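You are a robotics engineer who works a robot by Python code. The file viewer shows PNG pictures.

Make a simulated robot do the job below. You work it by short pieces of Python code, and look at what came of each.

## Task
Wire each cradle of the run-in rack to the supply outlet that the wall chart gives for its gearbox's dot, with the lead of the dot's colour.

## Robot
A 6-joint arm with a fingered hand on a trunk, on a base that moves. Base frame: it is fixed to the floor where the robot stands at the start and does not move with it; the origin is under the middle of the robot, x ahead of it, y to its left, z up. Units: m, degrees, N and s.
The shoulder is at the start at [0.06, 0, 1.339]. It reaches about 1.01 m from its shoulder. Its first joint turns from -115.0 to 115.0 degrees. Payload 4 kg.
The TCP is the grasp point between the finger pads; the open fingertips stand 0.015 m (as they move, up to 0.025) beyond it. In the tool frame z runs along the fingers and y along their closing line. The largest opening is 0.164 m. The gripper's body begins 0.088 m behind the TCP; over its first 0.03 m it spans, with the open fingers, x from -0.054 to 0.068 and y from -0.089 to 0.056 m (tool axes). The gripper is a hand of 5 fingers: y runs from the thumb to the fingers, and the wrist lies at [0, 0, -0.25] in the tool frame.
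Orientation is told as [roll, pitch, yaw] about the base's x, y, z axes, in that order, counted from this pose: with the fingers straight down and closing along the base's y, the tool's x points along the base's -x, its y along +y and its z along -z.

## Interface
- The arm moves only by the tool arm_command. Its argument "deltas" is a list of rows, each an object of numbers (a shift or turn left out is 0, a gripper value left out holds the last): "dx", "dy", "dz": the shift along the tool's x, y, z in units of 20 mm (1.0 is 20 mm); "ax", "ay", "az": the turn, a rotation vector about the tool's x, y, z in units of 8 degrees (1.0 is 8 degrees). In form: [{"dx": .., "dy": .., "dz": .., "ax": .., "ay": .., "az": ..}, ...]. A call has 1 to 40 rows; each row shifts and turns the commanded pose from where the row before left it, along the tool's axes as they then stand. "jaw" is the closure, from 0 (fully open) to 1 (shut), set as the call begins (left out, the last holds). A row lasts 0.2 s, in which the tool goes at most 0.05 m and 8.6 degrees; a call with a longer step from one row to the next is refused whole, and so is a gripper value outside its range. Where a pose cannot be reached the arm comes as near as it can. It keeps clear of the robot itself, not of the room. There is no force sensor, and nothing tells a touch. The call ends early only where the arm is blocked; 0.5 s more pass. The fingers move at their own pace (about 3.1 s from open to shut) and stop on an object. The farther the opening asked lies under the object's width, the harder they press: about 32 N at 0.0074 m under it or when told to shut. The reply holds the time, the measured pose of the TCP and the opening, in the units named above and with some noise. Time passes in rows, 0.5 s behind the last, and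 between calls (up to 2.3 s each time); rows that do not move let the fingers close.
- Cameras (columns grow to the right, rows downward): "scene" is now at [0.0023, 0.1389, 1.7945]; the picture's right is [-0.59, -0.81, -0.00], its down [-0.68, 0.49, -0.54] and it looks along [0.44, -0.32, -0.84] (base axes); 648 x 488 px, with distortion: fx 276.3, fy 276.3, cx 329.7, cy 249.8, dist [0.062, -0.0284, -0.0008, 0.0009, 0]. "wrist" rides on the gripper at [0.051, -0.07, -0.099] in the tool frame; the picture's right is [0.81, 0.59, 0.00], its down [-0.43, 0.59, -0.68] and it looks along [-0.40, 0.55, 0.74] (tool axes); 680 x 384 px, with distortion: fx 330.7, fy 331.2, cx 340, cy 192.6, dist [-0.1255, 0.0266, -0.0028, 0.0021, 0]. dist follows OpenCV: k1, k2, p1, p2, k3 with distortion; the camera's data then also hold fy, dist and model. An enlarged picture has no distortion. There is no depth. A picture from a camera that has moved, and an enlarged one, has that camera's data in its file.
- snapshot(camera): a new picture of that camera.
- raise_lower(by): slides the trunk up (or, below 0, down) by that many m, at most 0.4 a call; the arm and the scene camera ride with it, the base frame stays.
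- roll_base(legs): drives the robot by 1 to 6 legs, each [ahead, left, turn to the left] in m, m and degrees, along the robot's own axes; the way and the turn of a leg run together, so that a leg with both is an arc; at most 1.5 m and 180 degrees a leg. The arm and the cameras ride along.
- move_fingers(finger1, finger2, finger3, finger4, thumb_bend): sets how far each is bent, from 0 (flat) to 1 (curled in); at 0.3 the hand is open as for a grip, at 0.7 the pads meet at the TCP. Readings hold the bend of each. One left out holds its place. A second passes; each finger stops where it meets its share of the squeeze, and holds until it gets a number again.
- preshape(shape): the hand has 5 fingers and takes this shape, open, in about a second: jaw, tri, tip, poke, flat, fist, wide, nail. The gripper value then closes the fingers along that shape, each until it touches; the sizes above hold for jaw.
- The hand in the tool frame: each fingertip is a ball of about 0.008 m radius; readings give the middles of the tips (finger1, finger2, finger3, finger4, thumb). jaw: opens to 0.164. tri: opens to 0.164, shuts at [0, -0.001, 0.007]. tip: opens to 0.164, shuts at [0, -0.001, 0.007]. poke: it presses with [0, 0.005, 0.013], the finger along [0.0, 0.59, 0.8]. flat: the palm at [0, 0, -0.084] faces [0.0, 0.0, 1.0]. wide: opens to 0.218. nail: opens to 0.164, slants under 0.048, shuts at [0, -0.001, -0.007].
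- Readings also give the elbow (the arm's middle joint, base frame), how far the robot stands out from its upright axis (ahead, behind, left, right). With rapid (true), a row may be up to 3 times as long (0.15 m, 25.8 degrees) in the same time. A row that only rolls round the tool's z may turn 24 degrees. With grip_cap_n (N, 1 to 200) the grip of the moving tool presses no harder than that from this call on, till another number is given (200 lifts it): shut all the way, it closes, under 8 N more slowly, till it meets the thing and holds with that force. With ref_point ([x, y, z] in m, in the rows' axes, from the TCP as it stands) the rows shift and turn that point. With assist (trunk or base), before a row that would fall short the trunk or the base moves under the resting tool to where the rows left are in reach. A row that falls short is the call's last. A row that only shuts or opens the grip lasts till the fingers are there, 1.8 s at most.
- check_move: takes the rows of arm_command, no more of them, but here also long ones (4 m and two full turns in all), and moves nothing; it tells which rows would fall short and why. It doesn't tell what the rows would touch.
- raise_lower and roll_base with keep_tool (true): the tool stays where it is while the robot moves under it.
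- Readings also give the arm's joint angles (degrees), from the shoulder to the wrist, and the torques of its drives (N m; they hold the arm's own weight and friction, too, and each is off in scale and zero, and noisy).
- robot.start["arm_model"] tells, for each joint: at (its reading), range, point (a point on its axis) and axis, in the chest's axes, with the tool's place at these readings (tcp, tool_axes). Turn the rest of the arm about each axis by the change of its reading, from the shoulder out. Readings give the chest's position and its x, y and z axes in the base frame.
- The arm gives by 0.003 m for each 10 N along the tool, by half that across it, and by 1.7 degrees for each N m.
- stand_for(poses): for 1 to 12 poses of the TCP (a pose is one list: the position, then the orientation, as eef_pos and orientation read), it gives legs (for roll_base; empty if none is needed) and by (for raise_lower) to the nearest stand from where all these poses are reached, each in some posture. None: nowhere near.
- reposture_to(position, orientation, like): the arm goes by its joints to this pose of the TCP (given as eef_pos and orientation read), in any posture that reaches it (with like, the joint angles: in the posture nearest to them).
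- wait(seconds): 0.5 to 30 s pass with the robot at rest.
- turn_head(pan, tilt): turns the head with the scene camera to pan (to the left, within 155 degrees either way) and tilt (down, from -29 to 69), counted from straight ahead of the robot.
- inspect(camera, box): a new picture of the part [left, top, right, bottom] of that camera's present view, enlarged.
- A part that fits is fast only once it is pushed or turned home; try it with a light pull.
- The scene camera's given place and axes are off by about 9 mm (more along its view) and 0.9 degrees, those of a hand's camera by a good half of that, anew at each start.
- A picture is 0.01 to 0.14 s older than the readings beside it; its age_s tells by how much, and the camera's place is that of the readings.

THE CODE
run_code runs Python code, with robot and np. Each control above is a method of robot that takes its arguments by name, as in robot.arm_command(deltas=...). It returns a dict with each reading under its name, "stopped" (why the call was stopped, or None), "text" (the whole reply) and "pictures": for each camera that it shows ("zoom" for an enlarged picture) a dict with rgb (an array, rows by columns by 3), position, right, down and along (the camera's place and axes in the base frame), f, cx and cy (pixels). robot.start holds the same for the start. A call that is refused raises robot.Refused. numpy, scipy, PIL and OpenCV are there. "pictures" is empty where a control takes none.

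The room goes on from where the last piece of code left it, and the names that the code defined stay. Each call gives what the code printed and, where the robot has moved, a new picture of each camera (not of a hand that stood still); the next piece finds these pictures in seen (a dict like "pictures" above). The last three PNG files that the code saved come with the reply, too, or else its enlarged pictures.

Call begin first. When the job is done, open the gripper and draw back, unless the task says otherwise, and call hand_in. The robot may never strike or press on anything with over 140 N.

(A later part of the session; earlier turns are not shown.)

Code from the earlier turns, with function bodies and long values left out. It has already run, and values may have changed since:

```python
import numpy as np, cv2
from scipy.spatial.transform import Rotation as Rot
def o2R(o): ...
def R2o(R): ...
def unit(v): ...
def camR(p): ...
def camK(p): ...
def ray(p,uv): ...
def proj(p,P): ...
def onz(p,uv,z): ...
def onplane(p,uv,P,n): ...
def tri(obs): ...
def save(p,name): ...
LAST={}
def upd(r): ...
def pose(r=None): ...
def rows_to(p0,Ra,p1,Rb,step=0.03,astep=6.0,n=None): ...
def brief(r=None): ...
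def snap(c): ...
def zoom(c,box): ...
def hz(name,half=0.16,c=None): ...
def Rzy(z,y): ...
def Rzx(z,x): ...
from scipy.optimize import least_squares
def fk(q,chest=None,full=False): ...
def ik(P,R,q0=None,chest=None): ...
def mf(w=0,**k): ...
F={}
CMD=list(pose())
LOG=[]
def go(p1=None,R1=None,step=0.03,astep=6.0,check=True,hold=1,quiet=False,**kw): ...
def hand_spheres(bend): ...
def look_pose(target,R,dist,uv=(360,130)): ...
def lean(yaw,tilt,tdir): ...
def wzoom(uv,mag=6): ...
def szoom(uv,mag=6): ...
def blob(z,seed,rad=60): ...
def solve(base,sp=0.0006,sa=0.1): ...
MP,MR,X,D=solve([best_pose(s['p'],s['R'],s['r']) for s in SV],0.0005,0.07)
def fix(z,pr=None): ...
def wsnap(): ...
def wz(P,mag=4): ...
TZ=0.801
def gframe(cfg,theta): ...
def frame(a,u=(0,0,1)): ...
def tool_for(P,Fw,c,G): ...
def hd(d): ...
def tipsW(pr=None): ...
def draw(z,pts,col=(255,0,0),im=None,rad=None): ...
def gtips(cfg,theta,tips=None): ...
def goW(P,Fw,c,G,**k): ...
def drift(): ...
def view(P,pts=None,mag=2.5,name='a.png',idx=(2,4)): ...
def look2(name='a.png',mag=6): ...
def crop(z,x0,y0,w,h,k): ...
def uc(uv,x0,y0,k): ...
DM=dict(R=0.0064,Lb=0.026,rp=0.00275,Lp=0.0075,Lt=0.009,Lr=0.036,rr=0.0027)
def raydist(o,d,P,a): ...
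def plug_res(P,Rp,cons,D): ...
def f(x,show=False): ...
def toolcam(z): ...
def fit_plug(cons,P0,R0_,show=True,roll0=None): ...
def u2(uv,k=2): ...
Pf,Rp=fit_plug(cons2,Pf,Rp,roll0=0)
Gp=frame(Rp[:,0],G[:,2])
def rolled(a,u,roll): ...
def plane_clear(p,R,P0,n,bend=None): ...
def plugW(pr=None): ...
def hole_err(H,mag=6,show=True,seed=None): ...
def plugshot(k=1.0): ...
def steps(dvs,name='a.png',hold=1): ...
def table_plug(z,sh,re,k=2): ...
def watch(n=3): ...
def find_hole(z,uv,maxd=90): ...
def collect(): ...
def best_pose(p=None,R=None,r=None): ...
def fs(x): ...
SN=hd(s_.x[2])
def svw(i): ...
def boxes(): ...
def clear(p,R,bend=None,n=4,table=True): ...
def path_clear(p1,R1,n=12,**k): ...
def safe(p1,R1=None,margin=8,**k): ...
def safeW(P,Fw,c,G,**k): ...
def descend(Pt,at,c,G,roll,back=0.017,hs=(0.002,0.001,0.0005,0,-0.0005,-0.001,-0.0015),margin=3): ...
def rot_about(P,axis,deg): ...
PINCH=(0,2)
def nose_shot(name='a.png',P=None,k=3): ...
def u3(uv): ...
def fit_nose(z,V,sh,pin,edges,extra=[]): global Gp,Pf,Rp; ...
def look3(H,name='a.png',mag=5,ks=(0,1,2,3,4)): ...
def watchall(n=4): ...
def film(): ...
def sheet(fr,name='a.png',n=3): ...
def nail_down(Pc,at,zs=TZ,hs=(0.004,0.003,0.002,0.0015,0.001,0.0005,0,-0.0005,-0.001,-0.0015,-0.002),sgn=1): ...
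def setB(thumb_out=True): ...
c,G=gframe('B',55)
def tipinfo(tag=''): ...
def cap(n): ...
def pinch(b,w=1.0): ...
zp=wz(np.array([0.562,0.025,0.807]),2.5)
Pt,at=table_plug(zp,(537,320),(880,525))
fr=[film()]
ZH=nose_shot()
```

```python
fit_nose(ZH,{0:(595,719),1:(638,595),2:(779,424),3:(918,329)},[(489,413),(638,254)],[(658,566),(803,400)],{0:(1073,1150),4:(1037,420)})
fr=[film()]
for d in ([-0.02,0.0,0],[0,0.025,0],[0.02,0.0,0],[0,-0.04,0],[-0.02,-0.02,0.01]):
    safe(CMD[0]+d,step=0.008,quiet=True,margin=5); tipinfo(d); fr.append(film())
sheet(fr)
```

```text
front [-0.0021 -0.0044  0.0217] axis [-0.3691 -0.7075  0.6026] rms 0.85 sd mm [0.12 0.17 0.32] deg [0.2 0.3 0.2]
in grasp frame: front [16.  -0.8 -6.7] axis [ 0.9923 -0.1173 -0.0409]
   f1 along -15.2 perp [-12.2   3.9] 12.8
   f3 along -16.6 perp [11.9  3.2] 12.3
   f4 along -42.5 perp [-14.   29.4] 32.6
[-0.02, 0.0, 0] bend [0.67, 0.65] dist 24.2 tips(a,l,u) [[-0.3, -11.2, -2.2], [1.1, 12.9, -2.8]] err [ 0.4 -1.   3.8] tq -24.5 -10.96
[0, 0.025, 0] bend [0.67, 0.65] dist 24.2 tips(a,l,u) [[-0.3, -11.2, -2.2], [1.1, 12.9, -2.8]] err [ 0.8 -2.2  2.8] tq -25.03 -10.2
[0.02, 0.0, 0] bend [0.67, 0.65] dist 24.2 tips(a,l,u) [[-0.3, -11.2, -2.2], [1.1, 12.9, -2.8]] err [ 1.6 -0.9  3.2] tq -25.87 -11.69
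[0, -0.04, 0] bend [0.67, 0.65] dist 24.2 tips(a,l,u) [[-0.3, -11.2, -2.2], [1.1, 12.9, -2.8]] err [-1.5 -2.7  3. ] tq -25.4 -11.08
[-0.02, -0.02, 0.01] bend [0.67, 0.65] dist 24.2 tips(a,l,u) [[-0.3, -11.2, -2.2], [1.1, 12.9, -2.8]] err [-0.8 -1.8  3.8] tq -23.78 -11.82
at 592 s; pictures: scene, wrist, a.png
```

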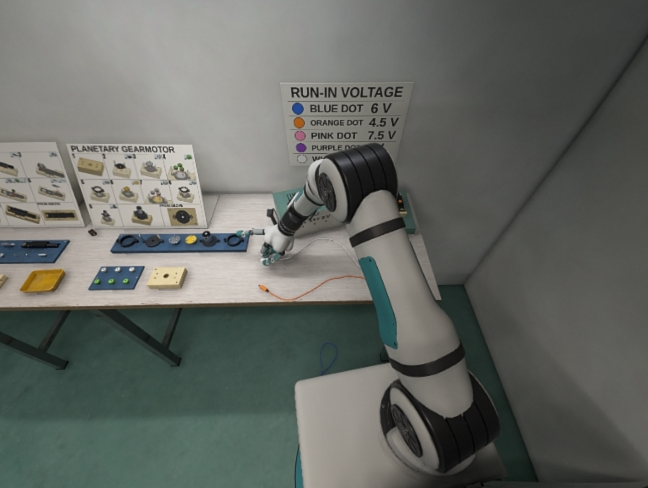

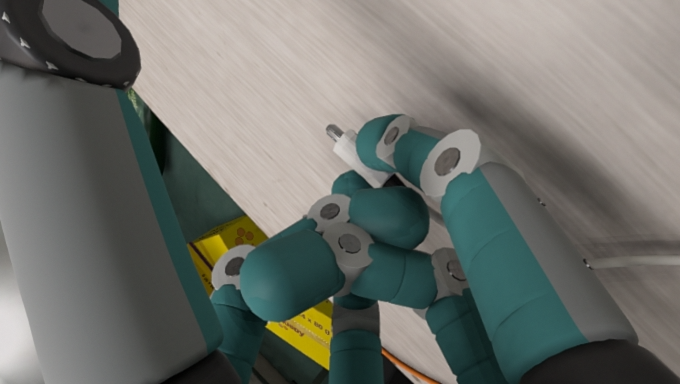

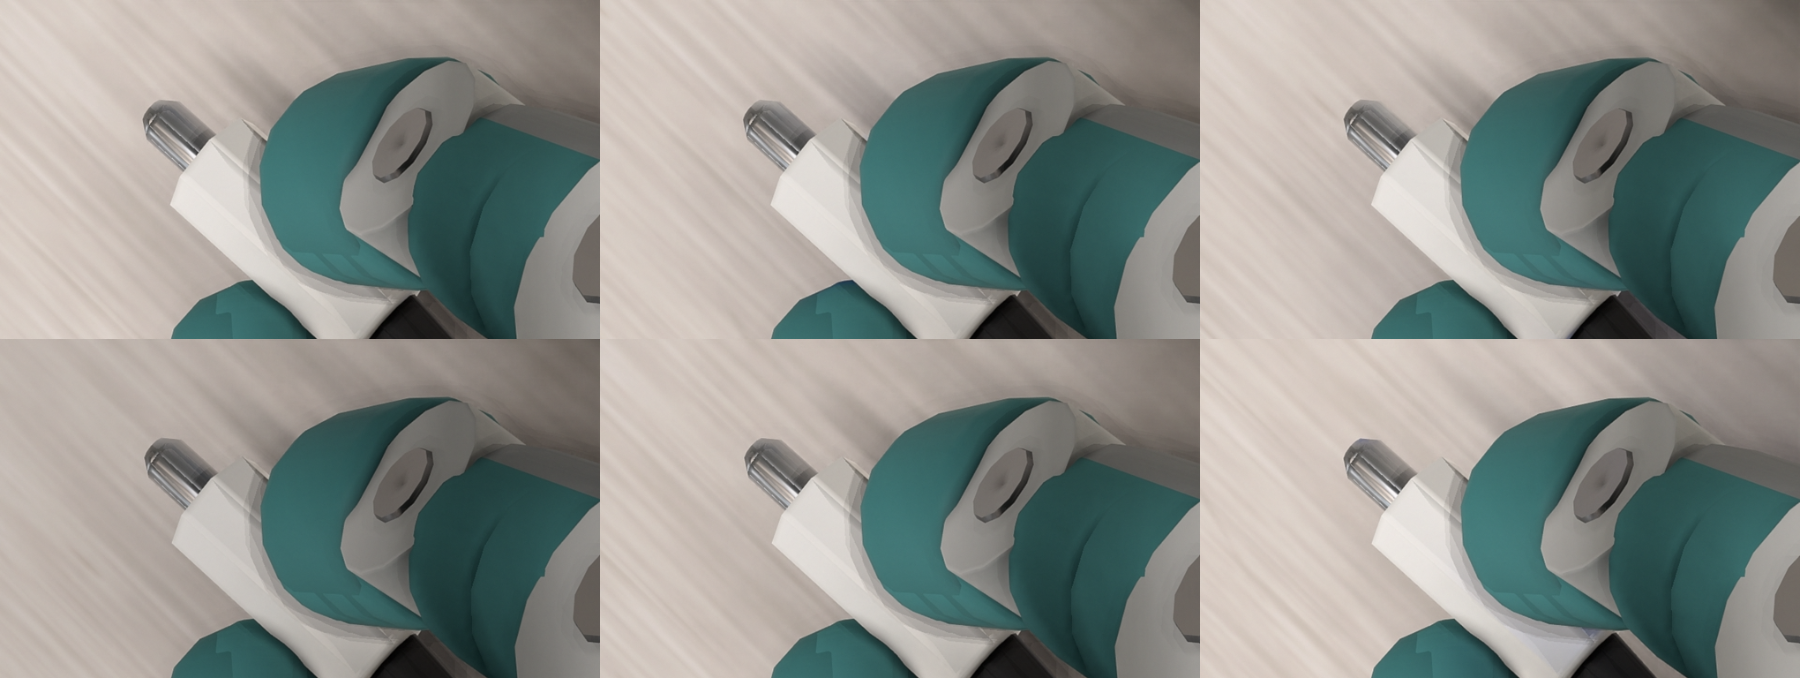

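```python
def cur_bend():
    b=list(LAST['bend']); r=-LAST['fingertips'][4][1]
    if r>0.09: b[4]=float(np.interp(r,[0.09,0.117],[0.3,0.0]))
    return b
_clear=clear
def clear(p,R,bend=None,**k): return _clear(p,R,cur_bend() if bend is None else bend,**k)
H=F['s15']
for roll in (-50,-35,-20,-10,0,15):
    p,R=tool_for(H,rolled(SN,[0,0,1],roll),Pf,Gp)
    print(roll,ik(p,R,[-20,42,0,100,90,-20,100]),'cam',p+R@MP-H,clear(p,R,n=2),'thumb',p+R@np.array(LAST['fingertips'][4])-H)
def jpath(p1,R1,qseed,n=30):
    q0,_=ik(CMD[0],CMD[1]); q1,e=ik(p1,R1,qseed); assert e<0.1
    Ps=[fk(q0+(q1-q0)*s) for s in np.linspace(0,1,n+1)]; Ps[0]=(CMD[0],CMD[1]); Ps[-1]=(p1,R1)
    rows=sum([rows_to(*Ps[i],*Ps[i+1],n=1) for i in range(n)],[])
    print(q0,q1,min(clear(*P,n=1)[0] for P in Ps)); return rows,Ps
p,R=tool_for(H-SN*0.09+[0,0,0.015],rolled(SN,[0,0,1],-30),Pf,Gp)
rows,Ps=jpath(p,R,[-20,42,0,100,90,-30,100])
print(np.array([P[0]+P[1]@Pf for P in Ps[::5]])); print(robot.check_move(deltas=rows)['text'])
```

```text
-50 (array([-32.8,  53.2,   0. ,  92.9,  93.7, -49.9, 106.4]), 0.0) cam [-0.0468  0.0265  0.1339] [(6.6, 'supply', 'f1.3.00'), (32.9, 'table', 'f3.2.00')] thumb [0.0561 0.0288 0.0951]
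-35 (array([-28.6,  47.2,   0. ,  98.2,  93.6, -35.7, 112.4]), 0.0) cam [-0.0415 -0.0089  0.138 ] [(6.6, 'supply', 'f1.3.00'), (40.2, 'table', 'f3.3.00')] thumb [0.0599 0.0038 0.097 ]
-20 (array([-23.4,  42.9,   0. , 102.3,  90.3, -20.8, 120.4]), 0.0) cam [-0.0361 -0.0441  0.1326] [(6.6, 'supply', 'f1.3.00'), (44.6, 'table', 'f3.3.00')] thumb [ 0.0636 -0.0209  0.0924]
-10 (array([-19.5,  41.3,   0. , 104.2,  81.2, -10.7, 132.3]), 0.0) cam [-0.0328 -0.0663  0.124 ] [(6.6, 'supply', 'f1.3.00'), (47.5, 'table', 'f3.3.00')] thumb [ 0.0659 -0.0363  0.0857]
0 (array([-15.9,  40.7,   0. , 104.5,  44.4,  -2.1, 172. ]), 1.55) cam [-0.0297 -0.0867  0.1115] [(6.6, 'supply', 'f1.3.00'), (50.3, 'table', 'f3.3.00')] thumb [ 0.068  -0.0503  0.0765]
15 (array([ -9.4,  41.8,   0. , 105.8, 113. ,  16.7, 106.6]), 0.0) cam [-0.0258 -0.1125  0.0867] [(-9.4, 'supply', 'th.3.00'), (47.3, 'table', 'f1.3.00')] thumb [ 0.0707 -0.0679  0.0584]
[-14.2  49.3   0.   91.8  53.8  43.9  97.5] [-30.5  35.4   0.  117.2  84.3 -32.8 128.5] (14.4, 'supply', 'th.3.00')
[[ 0.5441  0.0011  0.8288]
 [ 0.5656  0.005   0.8241]
 [ 0.5815 -0.0035  0.8231]
 [ 0.59   -0.0234  0.8265]
 [ 0.5897 -0.0531  0.8347]
 [ 0.5796 -0.0905  0.8487]
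 [ 0.5594 -0.1328  0.869 ]]
every row is in reach
fingertips at the last pose, as now bent (base frame): [[0.545, -0.145, 0.881], [0.524, -0.107, 0.934], [0.541, -0.126, 0.869], [0.517, -0.138, 0.904], [0.619, -0.139, 0.968]]
at 592 s; pictures: scene, wrist
```

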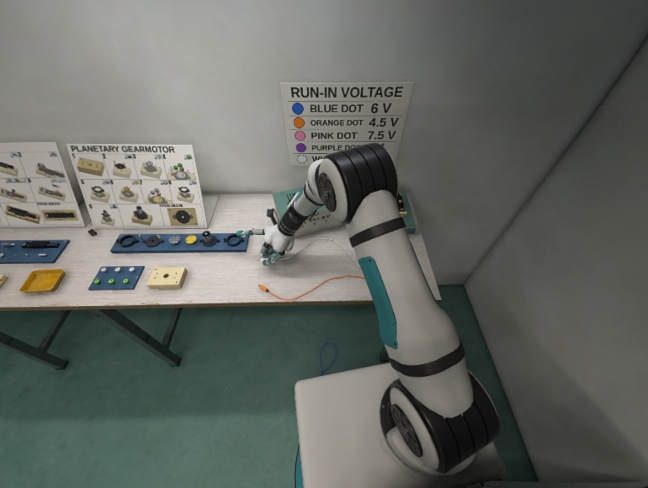

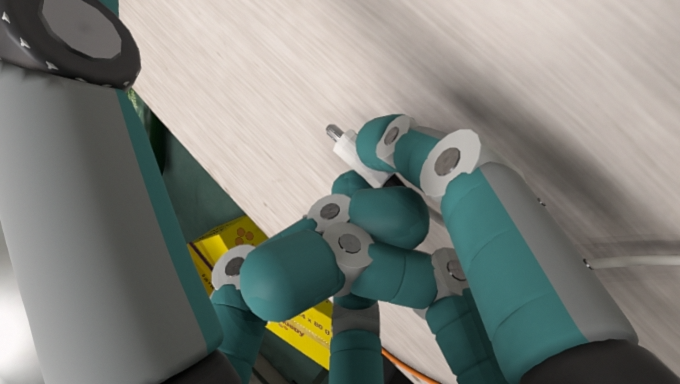

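```python
def run_rows(rows,p1,R1):
    t=robot.check_move(deltas=rows)['text']; assert t.startswith('every row'),t
    r=upd(robot.arm_command(deltas=rows+[{}]))
    if r['stopped']: print(r['text']); CMD[:]=pose(); raise RuntimeError('stopped')
    CMD[:]=[p1,R1]; LOG.append((p1,R1,dict(LAST))); print(r['joint angles'],((pose()[0]-p1)*1000).round(1),np.degrees(Rot.from_matrix(pose()[1]@R1.T).as_rotvec()).round(1))
go(CMD[0]+[0,0,0.035],step=0.008)
Fw=rolled(SN,[0,0,1],-30)
p,R=tool_for(H-SN*0.07+[0,0,0.02],Fw,Pf,Gp)
rows,Ps=jpath(p,R,[-20,42,0,100,90,-30,100],n=36)
run_rows(rows,p,R); tipinfo()
safeW(H-SN*0.027-(best_pose()[0]-CMD[0]),Fw,Pf,Gp,step=0.006,hold=3); tipinfo()
z=look3(H,ks=(0,1,2,3))
```

```text
t 593.1 err mm [-0.5 -1.7  3.7] deg [-0.21 -0.11 -0.03] q [-14.1, 44.8, 0.0, 93.0, 50.8, 45.8, 101.4] chest [-0.0734, -0.3008, 1.1397]
[-14.1  45.3   0.   92.8  51.4  45.7 100.8] [-29.6  36.5   0.  113.8  87.2 -32.2 124.1] (29.2, 'supply', 'th.3.00')
[-29.6, 36.1, 0.0, 114.0, 87.6, -32.5, 123.7] [-2.7 -1.5  2.1] [-0.2 -0.1 -0.1]
 bend [0.67, 0.65] dist 23.3 tips(a,l,u) [[-1.1, -10.2, -2.2], [1.1, 12.9, -2.8]] err [-2.7 -1.5  2.1] tq -20.85 -8.88
t 603.4 err mm [-1.2 -2.3  4.6] deg [-0.16 -0.08 -0.05] q [-27.9, 43.0, 0.0, 104.8, 89.6, -31.5, 119.5] chest [-0.0745, -0.2998, 1.1397]
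 bend [0.67, 0.65] dist 23.3 tips(a,l,u) [[-1.1, -10.2, -2.2], [1.1, 12.9, -2.8]] err [-1.2 -2.3  4.6] tq -22.41 -9.94
at 603 s; pictures: scene, wrist, a.png
```

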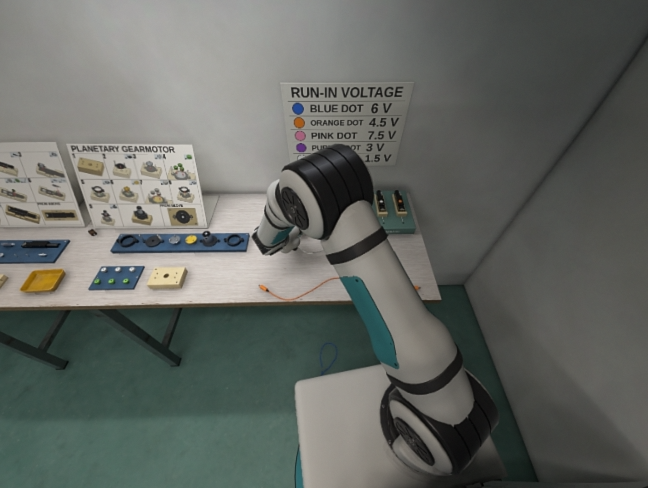

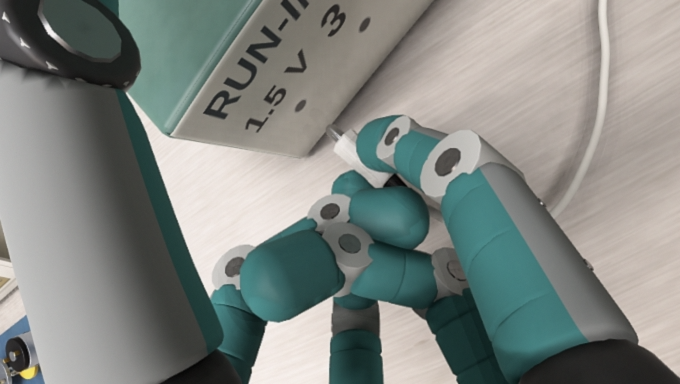

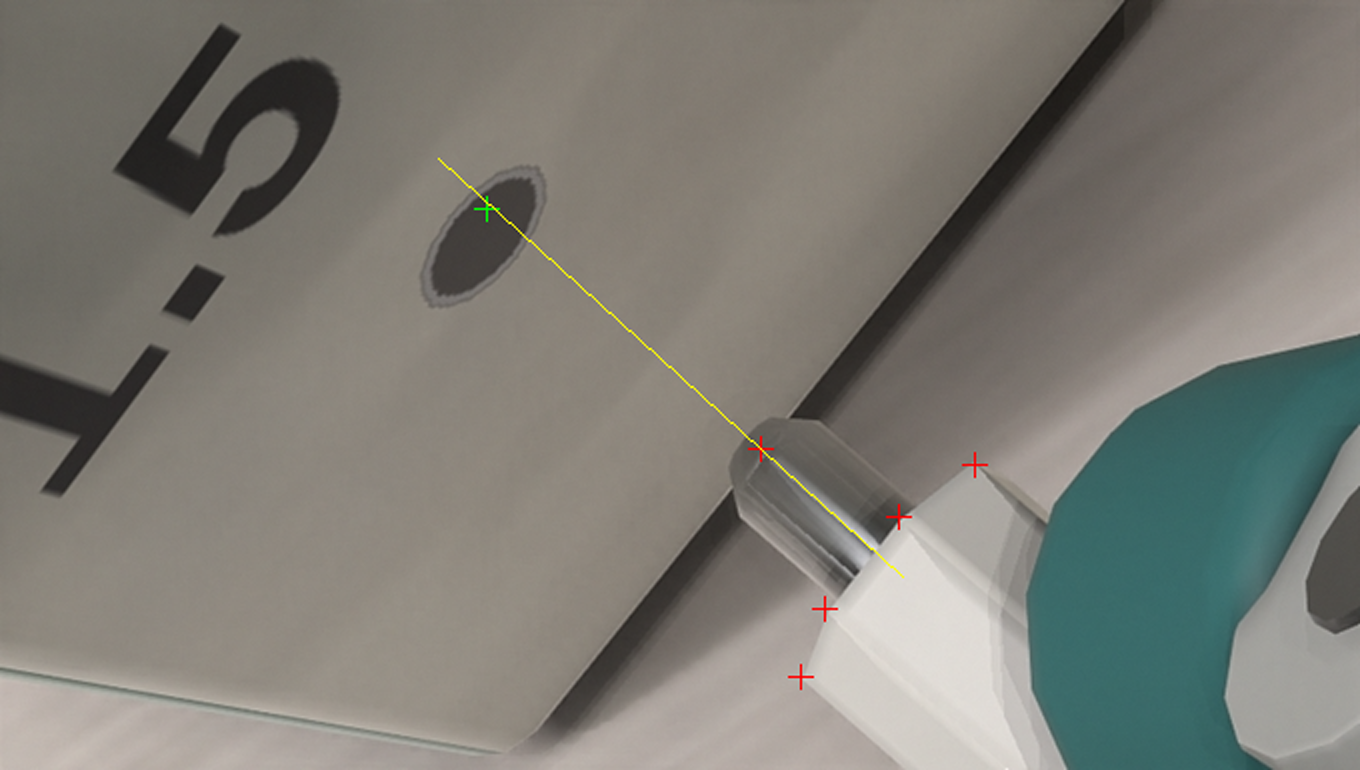

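```python
def holes_shift(keys,sd=0.002):
    pr=best_pose(); w=fix(snap('wrist'),pr); ob=[]
    for k in keys:
        z=fix(wzoom(proj(w,F[k]),6),pr); b=find_hole(z,proj(z,F[k]),70)
        if b: ob.append((z,b[1],F[k]))
    s=least_squares(lambda t:np.r_[np.concatenate([(proj(z,X+t)-uv)/0.7 for z,uv,X in ob]),t/sd],np.zeros(3),x_scale=0.001)
    print('n',len(ob),'shift',(s.x*1000).round(2),'res',s.fun[:-3].round(1),'sd',(np.sqrt(np.diag(np.linalg.inv(s.jac.T@s.jac)))*1000).round(2)); return s.x
t=holes_shift(['s15','s3'])
ZH=nose_shot(P=Pf+Rp[:,0]*0.002)
```

```text
n 2 shift [-0.53  1.04 -0.57] res [-0.1 -0.1  0.1  0.1] sd [0.12 0.04 0.23]
at 603 s; pictures: a.png
```

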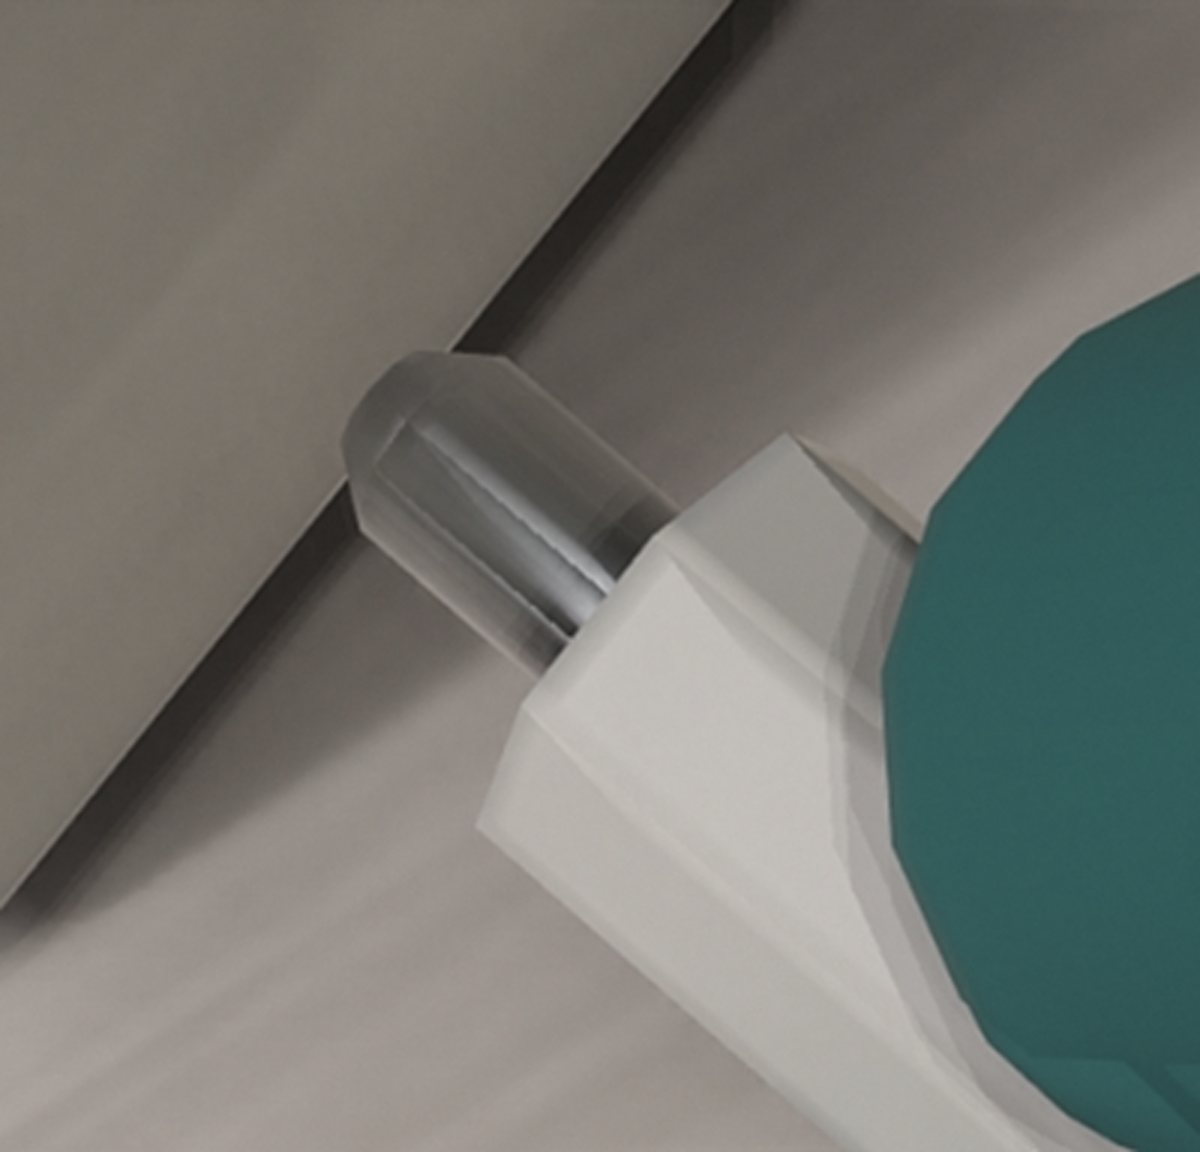

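```python
fit_nose(ZH,{0:(475,825),1:(522,704),2:(656,533),3:(786,432)},[(360,529),(503,357)],[(541,676),(681,510)],{0:(864,1150),4:(922,526)})
def align(key,keys,n,gap,turn=True,gain=1.0):
    t=holes_shift(keys); Hh=F[key]+t; p,R=best_pose(); P=p+R@Pf; a=R@Rp[:,0]
    ax_=np.cross(a,n); ang=np.degrees(np.arcsin(np.linalg.norm(ax_)))
    tip=P+a*0.009; e=Hh-tip; al=e@n; lat=e-al*n
    print('angle',round(ang,1),'gap',round(al*1000,2),'lat',(lat*1000).round(2))
    if gap is None: return
    p1,R1=CMD
    if turn and ang>0.5: p1,R1=rot_about(CMD[0]+CMD[1]@(Pf+Rp[:,0]*0.009),ax_,ang)
    go(p1+lat*gain+n*(al-gap),R1,step=0.003,hold=3,quiet=True)
align('s15',['s15','s3'],SN,0.008)
align('s15',['s15','s3'],SN,0.004,turn=False)
align('s15',['s15','s3'],SN,0.002,turn=False)
tipinfo(); z=look3(H,mag=6,ks=(0,1,2,3))
```

```text
front [-0.0024 -0.0039  0.0226] axis [-0.3876 -0.7277  0.5658] rms 0.82 sd mm [0.13 0.17 0.32] deg [0.3 0.2 0.3]
in grasp frame: front [16.4 -0.3 -7.6] axis [ 0.9935 -0.1142  0.0049]
   f1 along -16.3 perp [-11.8   5.4] 13.0
   f3 along -16.7 perp [11.4  4.9] 12.4
   f4 along -41.5 perp [-14.4  32.3] 35.3
n 2 shift [-0.53  1.05 -0.57] res [-0.1 -0.1  0.1  0.1] sd [0.12 0.04 0.23]
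angle 2.6 gap 17.19 lat [-0.18  1.19 -0.55]
n 2 shift [-1.25  0.66  0.45] res [ 0.1 -0.  -0.1 -0. ] sd [0.1  0.04 0.22]
angle 0.2 gap 7.31 lat [ 0.02 -0.17  1.27]
n 2 shift [-0.88  1.14  0.55] res [ 0.3  0.2 -0.3 -0.2] sd [0.09 0.04 0.22]
angle 0.2 gap 3.59 lat [-0.15  0.97 -0.63]
 bend [0.67, 0.65] dist 23.3 tips(a,l,u) [[-1.1, -10.2, -2.2], [1.1, 12.9, -2.8]] err [-1.  -2.3  3.8] tq -23.81 -10.15
at 607 s; pictures: scene, wrist, a.png
```

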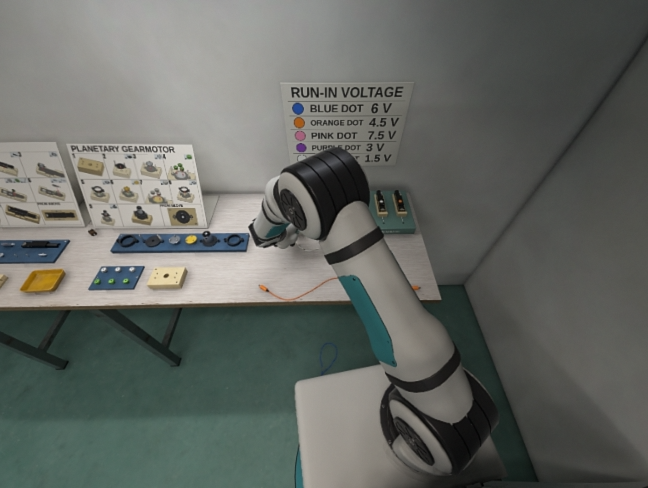

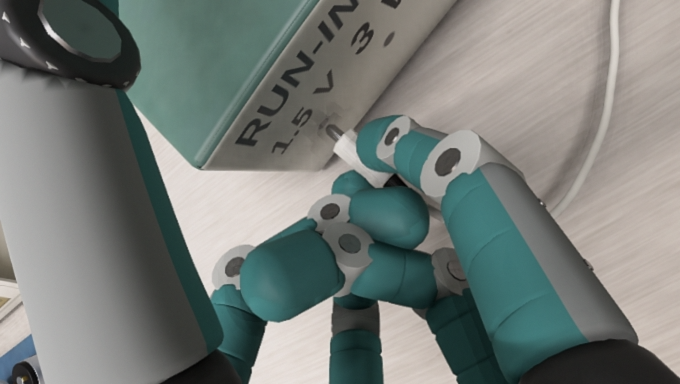

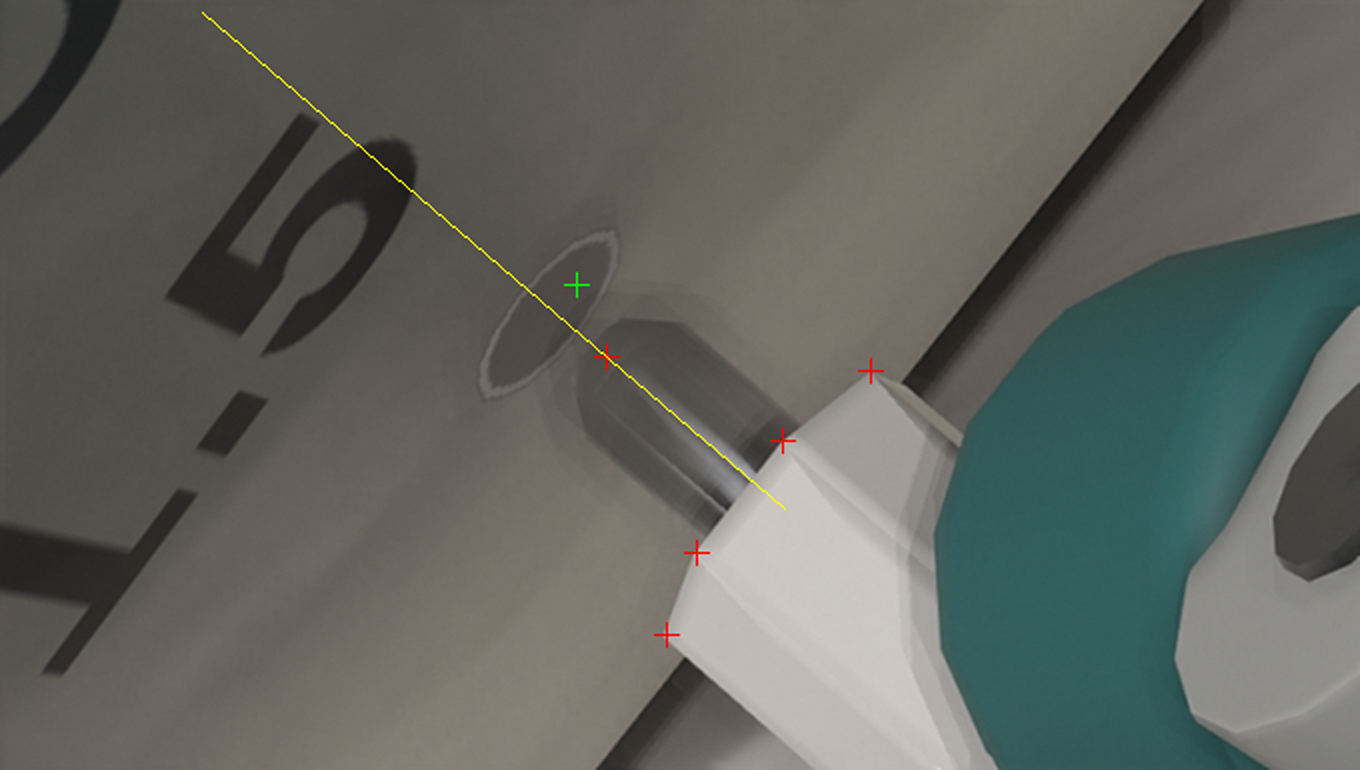

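```python
def plugshot(ks=(0,1,2,3)):
    zc=toolcam(snap('wrist')); z=toolcam(wzoom(proj(zc,Pf+Rp[:,0]*0.003),6))
    vs=[Pf+Rp@np.array([0,DM['R']*np.cos(f),DM['R']*np.sin(f)]) for f in np.radians(45*np.array(ks))]
    return z,draw(z,vs+[Pf+Rp[:,0]*0.009])[:384,130:550]
def steps(dvs,name='a.png',hold=1,stop=False):
    ims=[];zs=[]; t0=[LAST['fingertips'][i] for i in PINCH]
    for d in dvs:
        go(CMD[0]+d,step=0.002,hold=hold,quiet=True,check=False)
        z,im=plugshot(); ims.append(im); zs.append(z); tipinfo()
        if stop and [LAST['fingertips'][i] for i in PINCH]!=t0: break
    while len(ims)%4 and len(ims)>4: ims.append(np.zeros_like(ims[0]))
    save(np.vstack([np.hstack(ims[i:i+4]) for i in range(0,len(ims),4)]),name); return zs
zs=steps([SN*0.001]*6,stop=True)
```

```text
bend [0.67, 0.65] dist 23.3 tips(a,l,u) [[-1.1, -10.2, -2.2], [1.1, 12.9, -2.8]] err [-2.  -2.4  3.9] tq -23.28 -10.12
 bend [0.67, 0.65] dist 23.3 tips(a,l,u) [[-1.1, -10.2, -2.2], [1.1, 12.9, -2.8]] err [-0.8 -2.2  3.1] tq -23.58 -10.2
 bend [0.67, 0.65] dist 23.3 tips(a,l,u) [[-1.1, -10.2, -2.2], [1.1, 12.9, -2.8]] err [-1.8 -2.6  2.3] tq -23.37 -10.01
 bend [0.71, 0.69] dist 13.3 tips(a,l,u) [[-1.5, -4.6, 0.3], [0.2, 8.5, -1.1]] err [-1.6 -3.5  3.2] tq -23.7 -10.22
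at 609 s; pictures: scene, wrist, a.png
```

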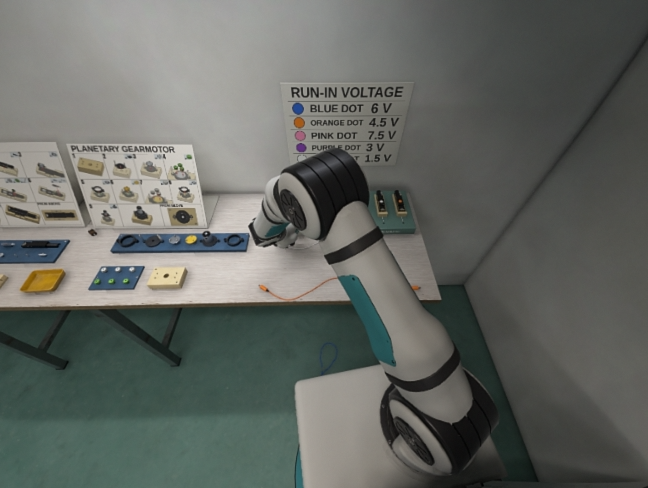

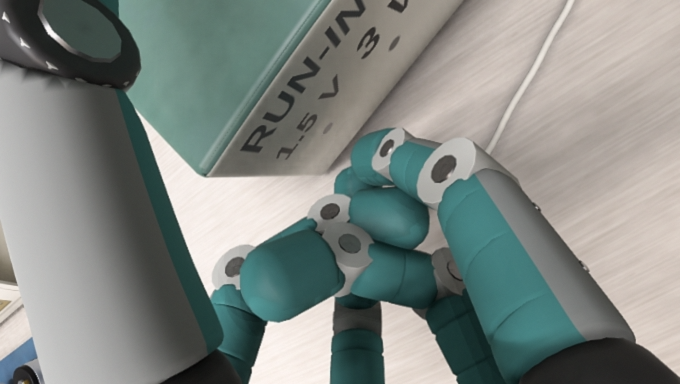

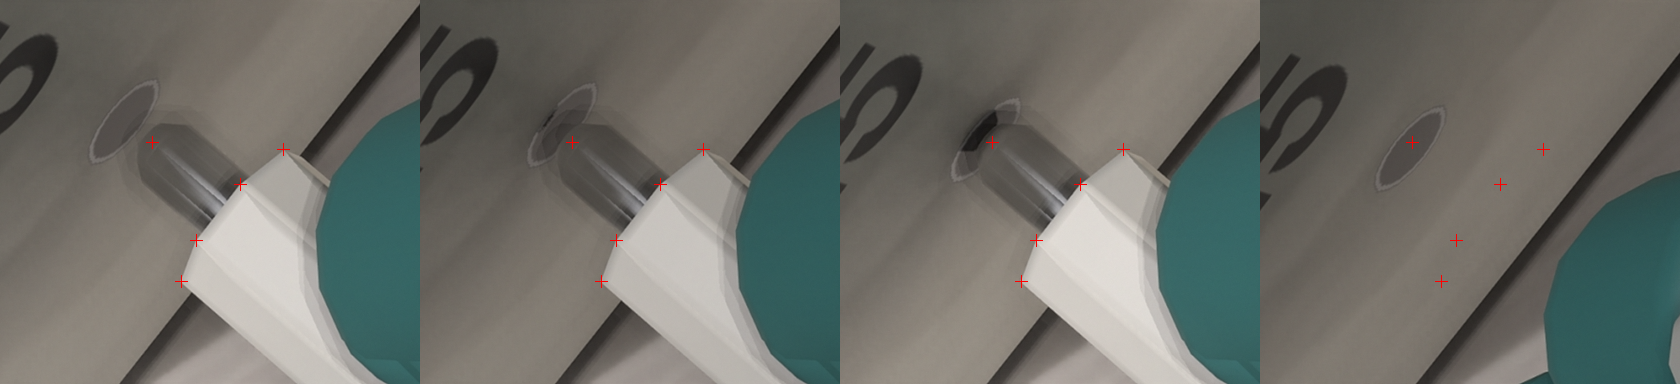

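```python
go(CMD[0]-SN*0.03+[0,0,0.02],step=0.01); pinch(0.55,0); safe(CMD[0]-SN*0.05+[0,0,0.06])
def gT(theta,az=252):
    az=np.radians(az); th=np.radians(theta); e=np.array([np.cos(az),np.sin(az),0]); z=np.array([0,0,1.])
    a=np.sin(th)*e+np.cos(th)*z; u=np.cos(th)*e-np.sin(th)*z
    return 0.007*z+0.001*np.cross(z,e),np.array([a,np.cross(u,a),u]).T
c,G=gT(90); print(c,G)
p,R=tool_for([0.52,-0.04,0.93],frame(hd(90)),c,G)
rows,Ps=jpath(p,R,[-25,40,0,85,0,55,140],n=30); run_rows(rows,p,R)
cap(32); mf(1.5,f1=0.5,f3=0.5,f4=0.5)
s1=zoom('scene',[240,215,420,315])
```

```text
t 610.6 err mm [-0.6 -2.3  2.4] deg [-0.28 -0.32 -0.05] q [-28.7, 39.8, 0.0, 105.7, 98.3, -32.4, 111.8] chest [-0.0746, -0.2998, 1.1397]
t 613.2 err mm [ 0.2 -4.4  1.6] deg [-0.18 -0.34 -0.05] q [-30.5, 27.5, 0.0, 115.7, 103.1, -33.9, 107.9] chest [-0.0747, -0.2998, 1.1397]
[ 0.001  -0.0003  0.007 ] [[-0.309  -0.9511 -0.    ]
 [-0.9511  0.309  -0.    ]
 [ 0.      0.     -1.    ]]
[-30.6  27.9   0.  115.4 103.5 -33.7 107.7] [-25.8  37.3   0.   89.2   0.1  53.4 133.8] (55.8, 'supply', 'f1.3.00')
[-25.9, 36.5, 0.0, 89.8, -0.1, 53.4, 134.1] [-1.2 -2.5  2.2] [ 0.1 -0.1 -0.1]
{'f1': 0.5, 'f3': 0.5, 'f4': 0.5} -> [0.5, 1.0, 0.5, 0.5, 0.23] [[0.0472, -0.0157, 0.0074], [-0.0133, -0.017, -0.046], [-0.0289, 0.0402, 0.0073], [-0.0462, -0.0152, 0.0063], [0.0004, -0.1129, -0.0063]] 0.0942
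at 623 s; pictures: scene, wrist, 1069_zoom.png
```

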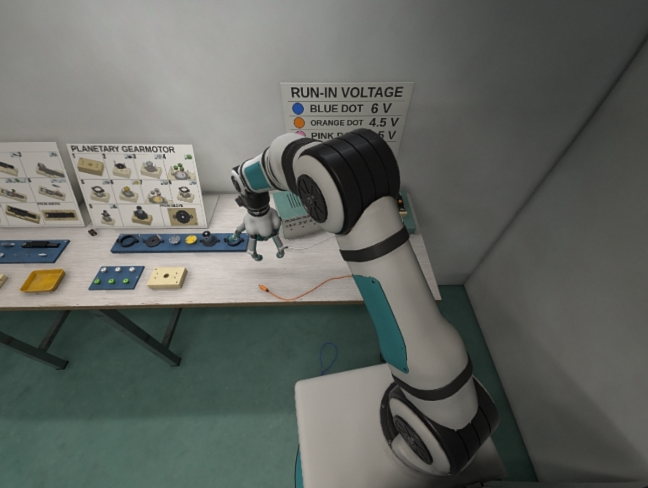

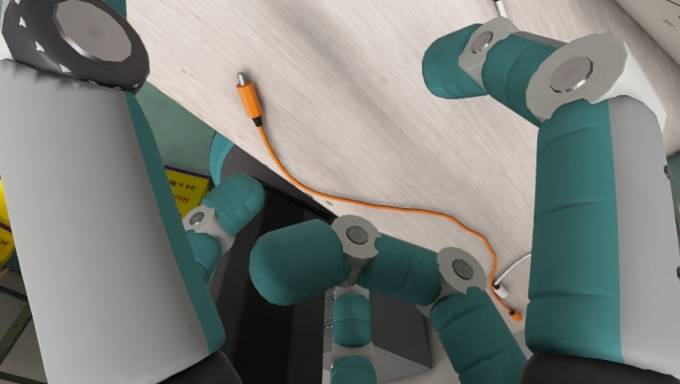

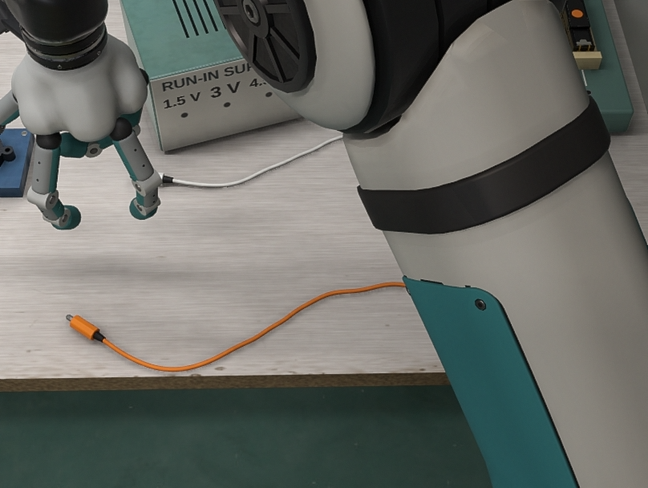

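```python
safeW([0.52,-0.05,0.93],frame(hd(170)),c,G,astep=8)
safeW([0.55,-0.06,0.93],frame(hd(252)),c,G,astep=8)
mf(0.5,f1=0.56,f3=0.56,f4=0.56)
safeW([0.575,-0.06,0.86],frame(hd(252)),c,G,hold=3)
def tshot(P,mag=2.5):
    z=wz(np.array(P),mag); save(cv2.resize(z['rgb'],None,fx=2,fy=2,interpolation=cv2.INTER_CUBIC),'a.png'); return z
zp=tshot([0.595,-0.07,0.807])
```

```text
t 625.6 err mm [-0.7 -2.3  1.6] deg [-0.01 -0.22 -0.  ] q [-24.9, 36.0, 0.0, 90.9, -0.1, 52.7, 53.0] chest [-0.0744, -0.2998, 1.1397]
t 628.3 err mm [-1.7 -2.3  2.7] deg [-0.2 -0.1 -0. ] q [-22.9, 39.7, 0.0, 84.5, -0.2, 55.6, -31.0] chest [-0.0743, -0.2998, 1.1397]
{'f1': 0.56, 'f3': 0.56, 'f4': 0.56} -> [0.56, 1.0, 0.56, 0.56, 0.23] [[0.0352, -0.0111, 0.0069], [-0.0133, -0.017, -0.046], [-0.0217, 0.0297, 0.0072], [-0.035, -0.0106, 0.0053], [0.0004, -0.1129, -0.0063]] 0.0929
t 631.0 err mm [ 0.  -2.8  4.9] deg [-0.12 -0.16 -0.3 ] q [-21.9, 49.2, 0.0, 78.7, -0.2, 51.9, -31.7] chest [-0.0741, -0.2998, 1.1397]
at 631 s; pictures: scene, wrist, a.png
```

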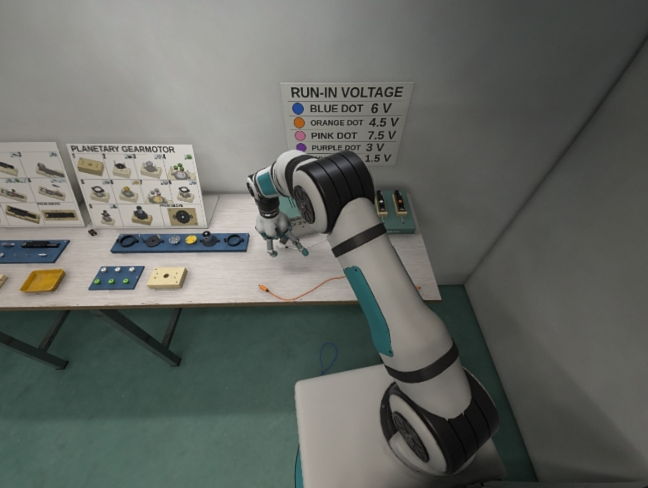

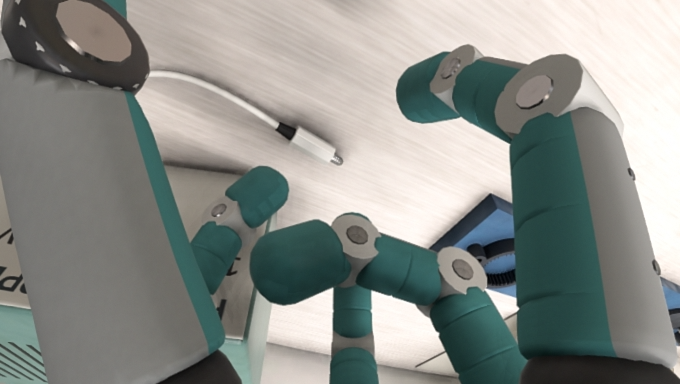

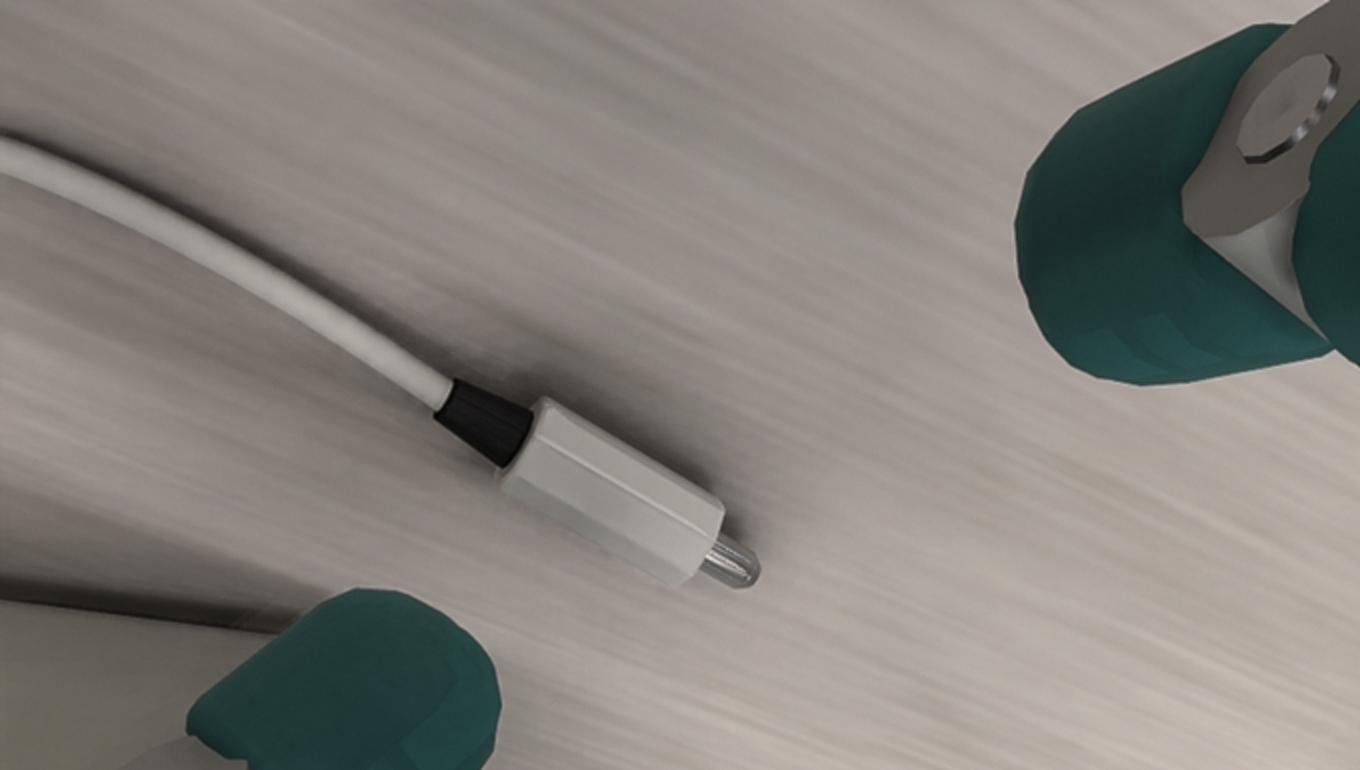

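```python
Pt,at=table_plug(zp,(744,568),(444,397))
def rezero(n=6):
    global LOG
    o=np.median([np.array(l[2]['eef_pos'])-l[0] for l in LOG[-n:]],0); CMD[0]=CMD[0]+o
    LOG=[(l[0]+o,l[1],l[2]) for l in LOG[-20:]]; print('rezero',o*1000)
rezero()
PINCH=(0,2,3)
def tipinfo(tag=''):
    T=np.array(LAST['fingertips'])[list(PINCH)]; L=(T-c)@G*1000
    print(tag,'bend',[LAST['bend'][i] for i in PINCH],'gap',round(L[1:,1].mean()-L[0,1],1),'tips(a,l,u)',L.round(1).tolist(),'err',((pose()[0]-CMD[0])*1000).round(1),'tq',LAST['joint torques'][1],LAST['joint torques'][3])
def pinch(b,w=1.0,b1=None):
    upd(robot.move_fingers(finger1=b if b1 is None else b1,finger3=b,finger4=b))
    if w: upd(robot.wait(seconds=w))
pinch(0.635,b1=0.645); cap(16); tipinfo('open')
grip=descend(Pt-at*0.013,-at,c,G,0,back=0.0,hs=(0.002,0.001,0.0005,0,-0.0005,-0.001,-0.0015,-0.002))
BOX=[280,100,440,190]; fr=[film()]
pinch(0.72); tipinfo('closed'); fr.append(film())
go(CMD[0]+[0,0,0.015],step=0.003,hold=2,quiet=True); tipinfo('up'); fr.append(film())
sheet(fr)
```

```text
front [ 0.6139 -0.063   0.8074] heading 72.6 len 43.19050749497725 (43.7)
rezero [-0.6412 -2.4076  2.3246]
open bend [0.64, 0.63, 0.63] gap 38.3 tips(a,l,u) [[-0.1, -19.1, 0.3], [-13.1, 18.9, 0.3], [13.6, 19.4, 0.4]] err [ 0.7 -0.4  2.6] tq -25.35 -11.4
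[(-12.4, 'supply', 'palm'), (77.1, 'tray', 'f2.1.00'), (186.4, 'rack', 'th.3.00'), (227.8, 'wall', 'f3.1.00')]
Traceback (most recent call last):
  File "code86", line 16, in <module>
    grip=descend(Pt-at*0.013,-at,c,G,0,back=0.0,hs=(0.002,0.001,0.0005,0,-0.0005,-0.001,-0.0015,-0.002))
  File "code50", line 6, in descend
    cl=clear(*tool_for(grip,Fr,c,G),table=False); print(cl); assert cl[0][0]>margin
                                                                    ^^^^^^^^^^^^^^^
AssertionError
at 633 s; pictures: scene, wrist
```

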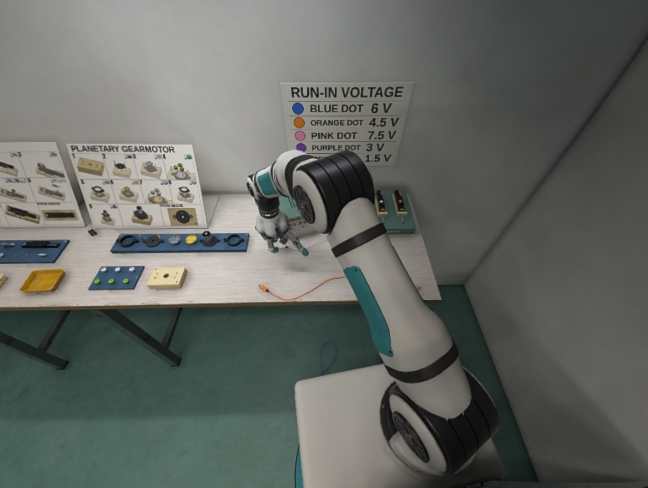

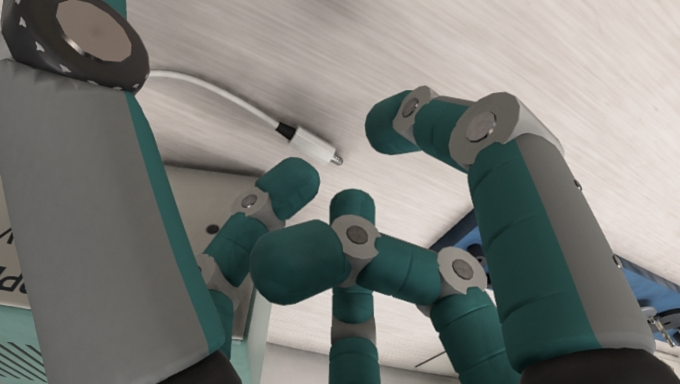

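```python
gp=Pt-at*0.013; gp[2]=TZ+0.008
for th in (70,62,55):
  for roll in (0,10,20):
    c_,G_=gframe('B',th); Fw_=rolled(-at,[0,0,1],roll); 
    tipf3=np.array([-0.0122,0.0167,0.007]); far=np.cross(at,[0,0,1])
    p,R=tool_for(gp+far*0.016+[0,0,0.001],Fw_,tipf3,G_)
    print(th,roll,_clear(p,R,[0.3 if roll==0 else 0.88,1,0.64,0.3 if 0 else 0.88,0.04],n=3),ik(p,R))
```

```text
70 0 [(-6.3, 'table', 'f1.3.00'), (0.8, 'supply', 'palm'), (59.0, 'tray', 'f2.0.50')] (array([-25.1,  69.6,   0. ,  50.7, -15.1,  73.9,  -5.4]), 0.0)
70 10 [(0.9, 'table', 'f3.3.00'), (6.9, 'supply', 'f3.2.00'), (55.2, 'tray', 'f2.0.25')] (array([-27.5,  64.2,   0. ,  62.3, -23.5,  63. ,   5.3]), 0.0)
70 20 [(0.8, 'table', 'f3.3.00'), (9.0, 'supply', 'f3.2.00'), (50.0, 'tray', 'f2.0.25')] (array([-30. ,  61.2,   0. ,  70.7, -34.5,  55.4,  18.8]), 0.0)
62 0 [(-9.1, 'table', 'f1.3.00'), (6.3, 'supply', 'f4.0.25'), (46.6, 'tray', 'f2.0.25')] (array([-27. ,  74.2,   0. ,  43.7, -19.8,  81. ,  -3.5]), 1.97)
62 10 [(1.0, 'table', 'f3.3.00'), (8.1, 'supply', 'f3.2.25'), (42.7, 'tray', 'f2.0.25')] (array([-29.3,  70.8,   0. ,  51.7, -26.7,  74.3,   6.4]), 0.0)
62 20 [(0.8, 'table', 'f3.3.00'), (9.7, 'supply', 'f3.2.25'), (37.1, 'tray', 'f2.0.00')] (array([-31.6,  67.3,   0. ,  60.8, -35.6,  66.9,  18.8]), 0.0)
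55 0 [(-11.3, 'table', 'f1.3.00'), (7.7, 'supply', 'f3.2.25'), (34.9, 'tray', 'f2.0.00')] (array([-28.5,  73.9,   0. ,  45.5, -24. ,  81. ,  -1.3]), 6.83)
55 10 [(1.0, 'table', 'f3.3.00'), (8.8, 'supply', 'f3.2.25'), (30.6, 'tray', 'f2.0.00')] (array([-30.6,  75.2,   0. ,  45.1, -29.7,  81. ,   7. ]), 2.01)
55 20 [(0.9, 'table', 'f3.3.00'), (10.2, 'supply', 'f3.2.50'), (25.2, 'tray', 'f2.0.00')] (array([-32.7,  73.9,   0. ,  50.1, -36.6,  77.5,  17.6]), 0.0)
at 633 s; pictures: none, as the robot has not moved
```

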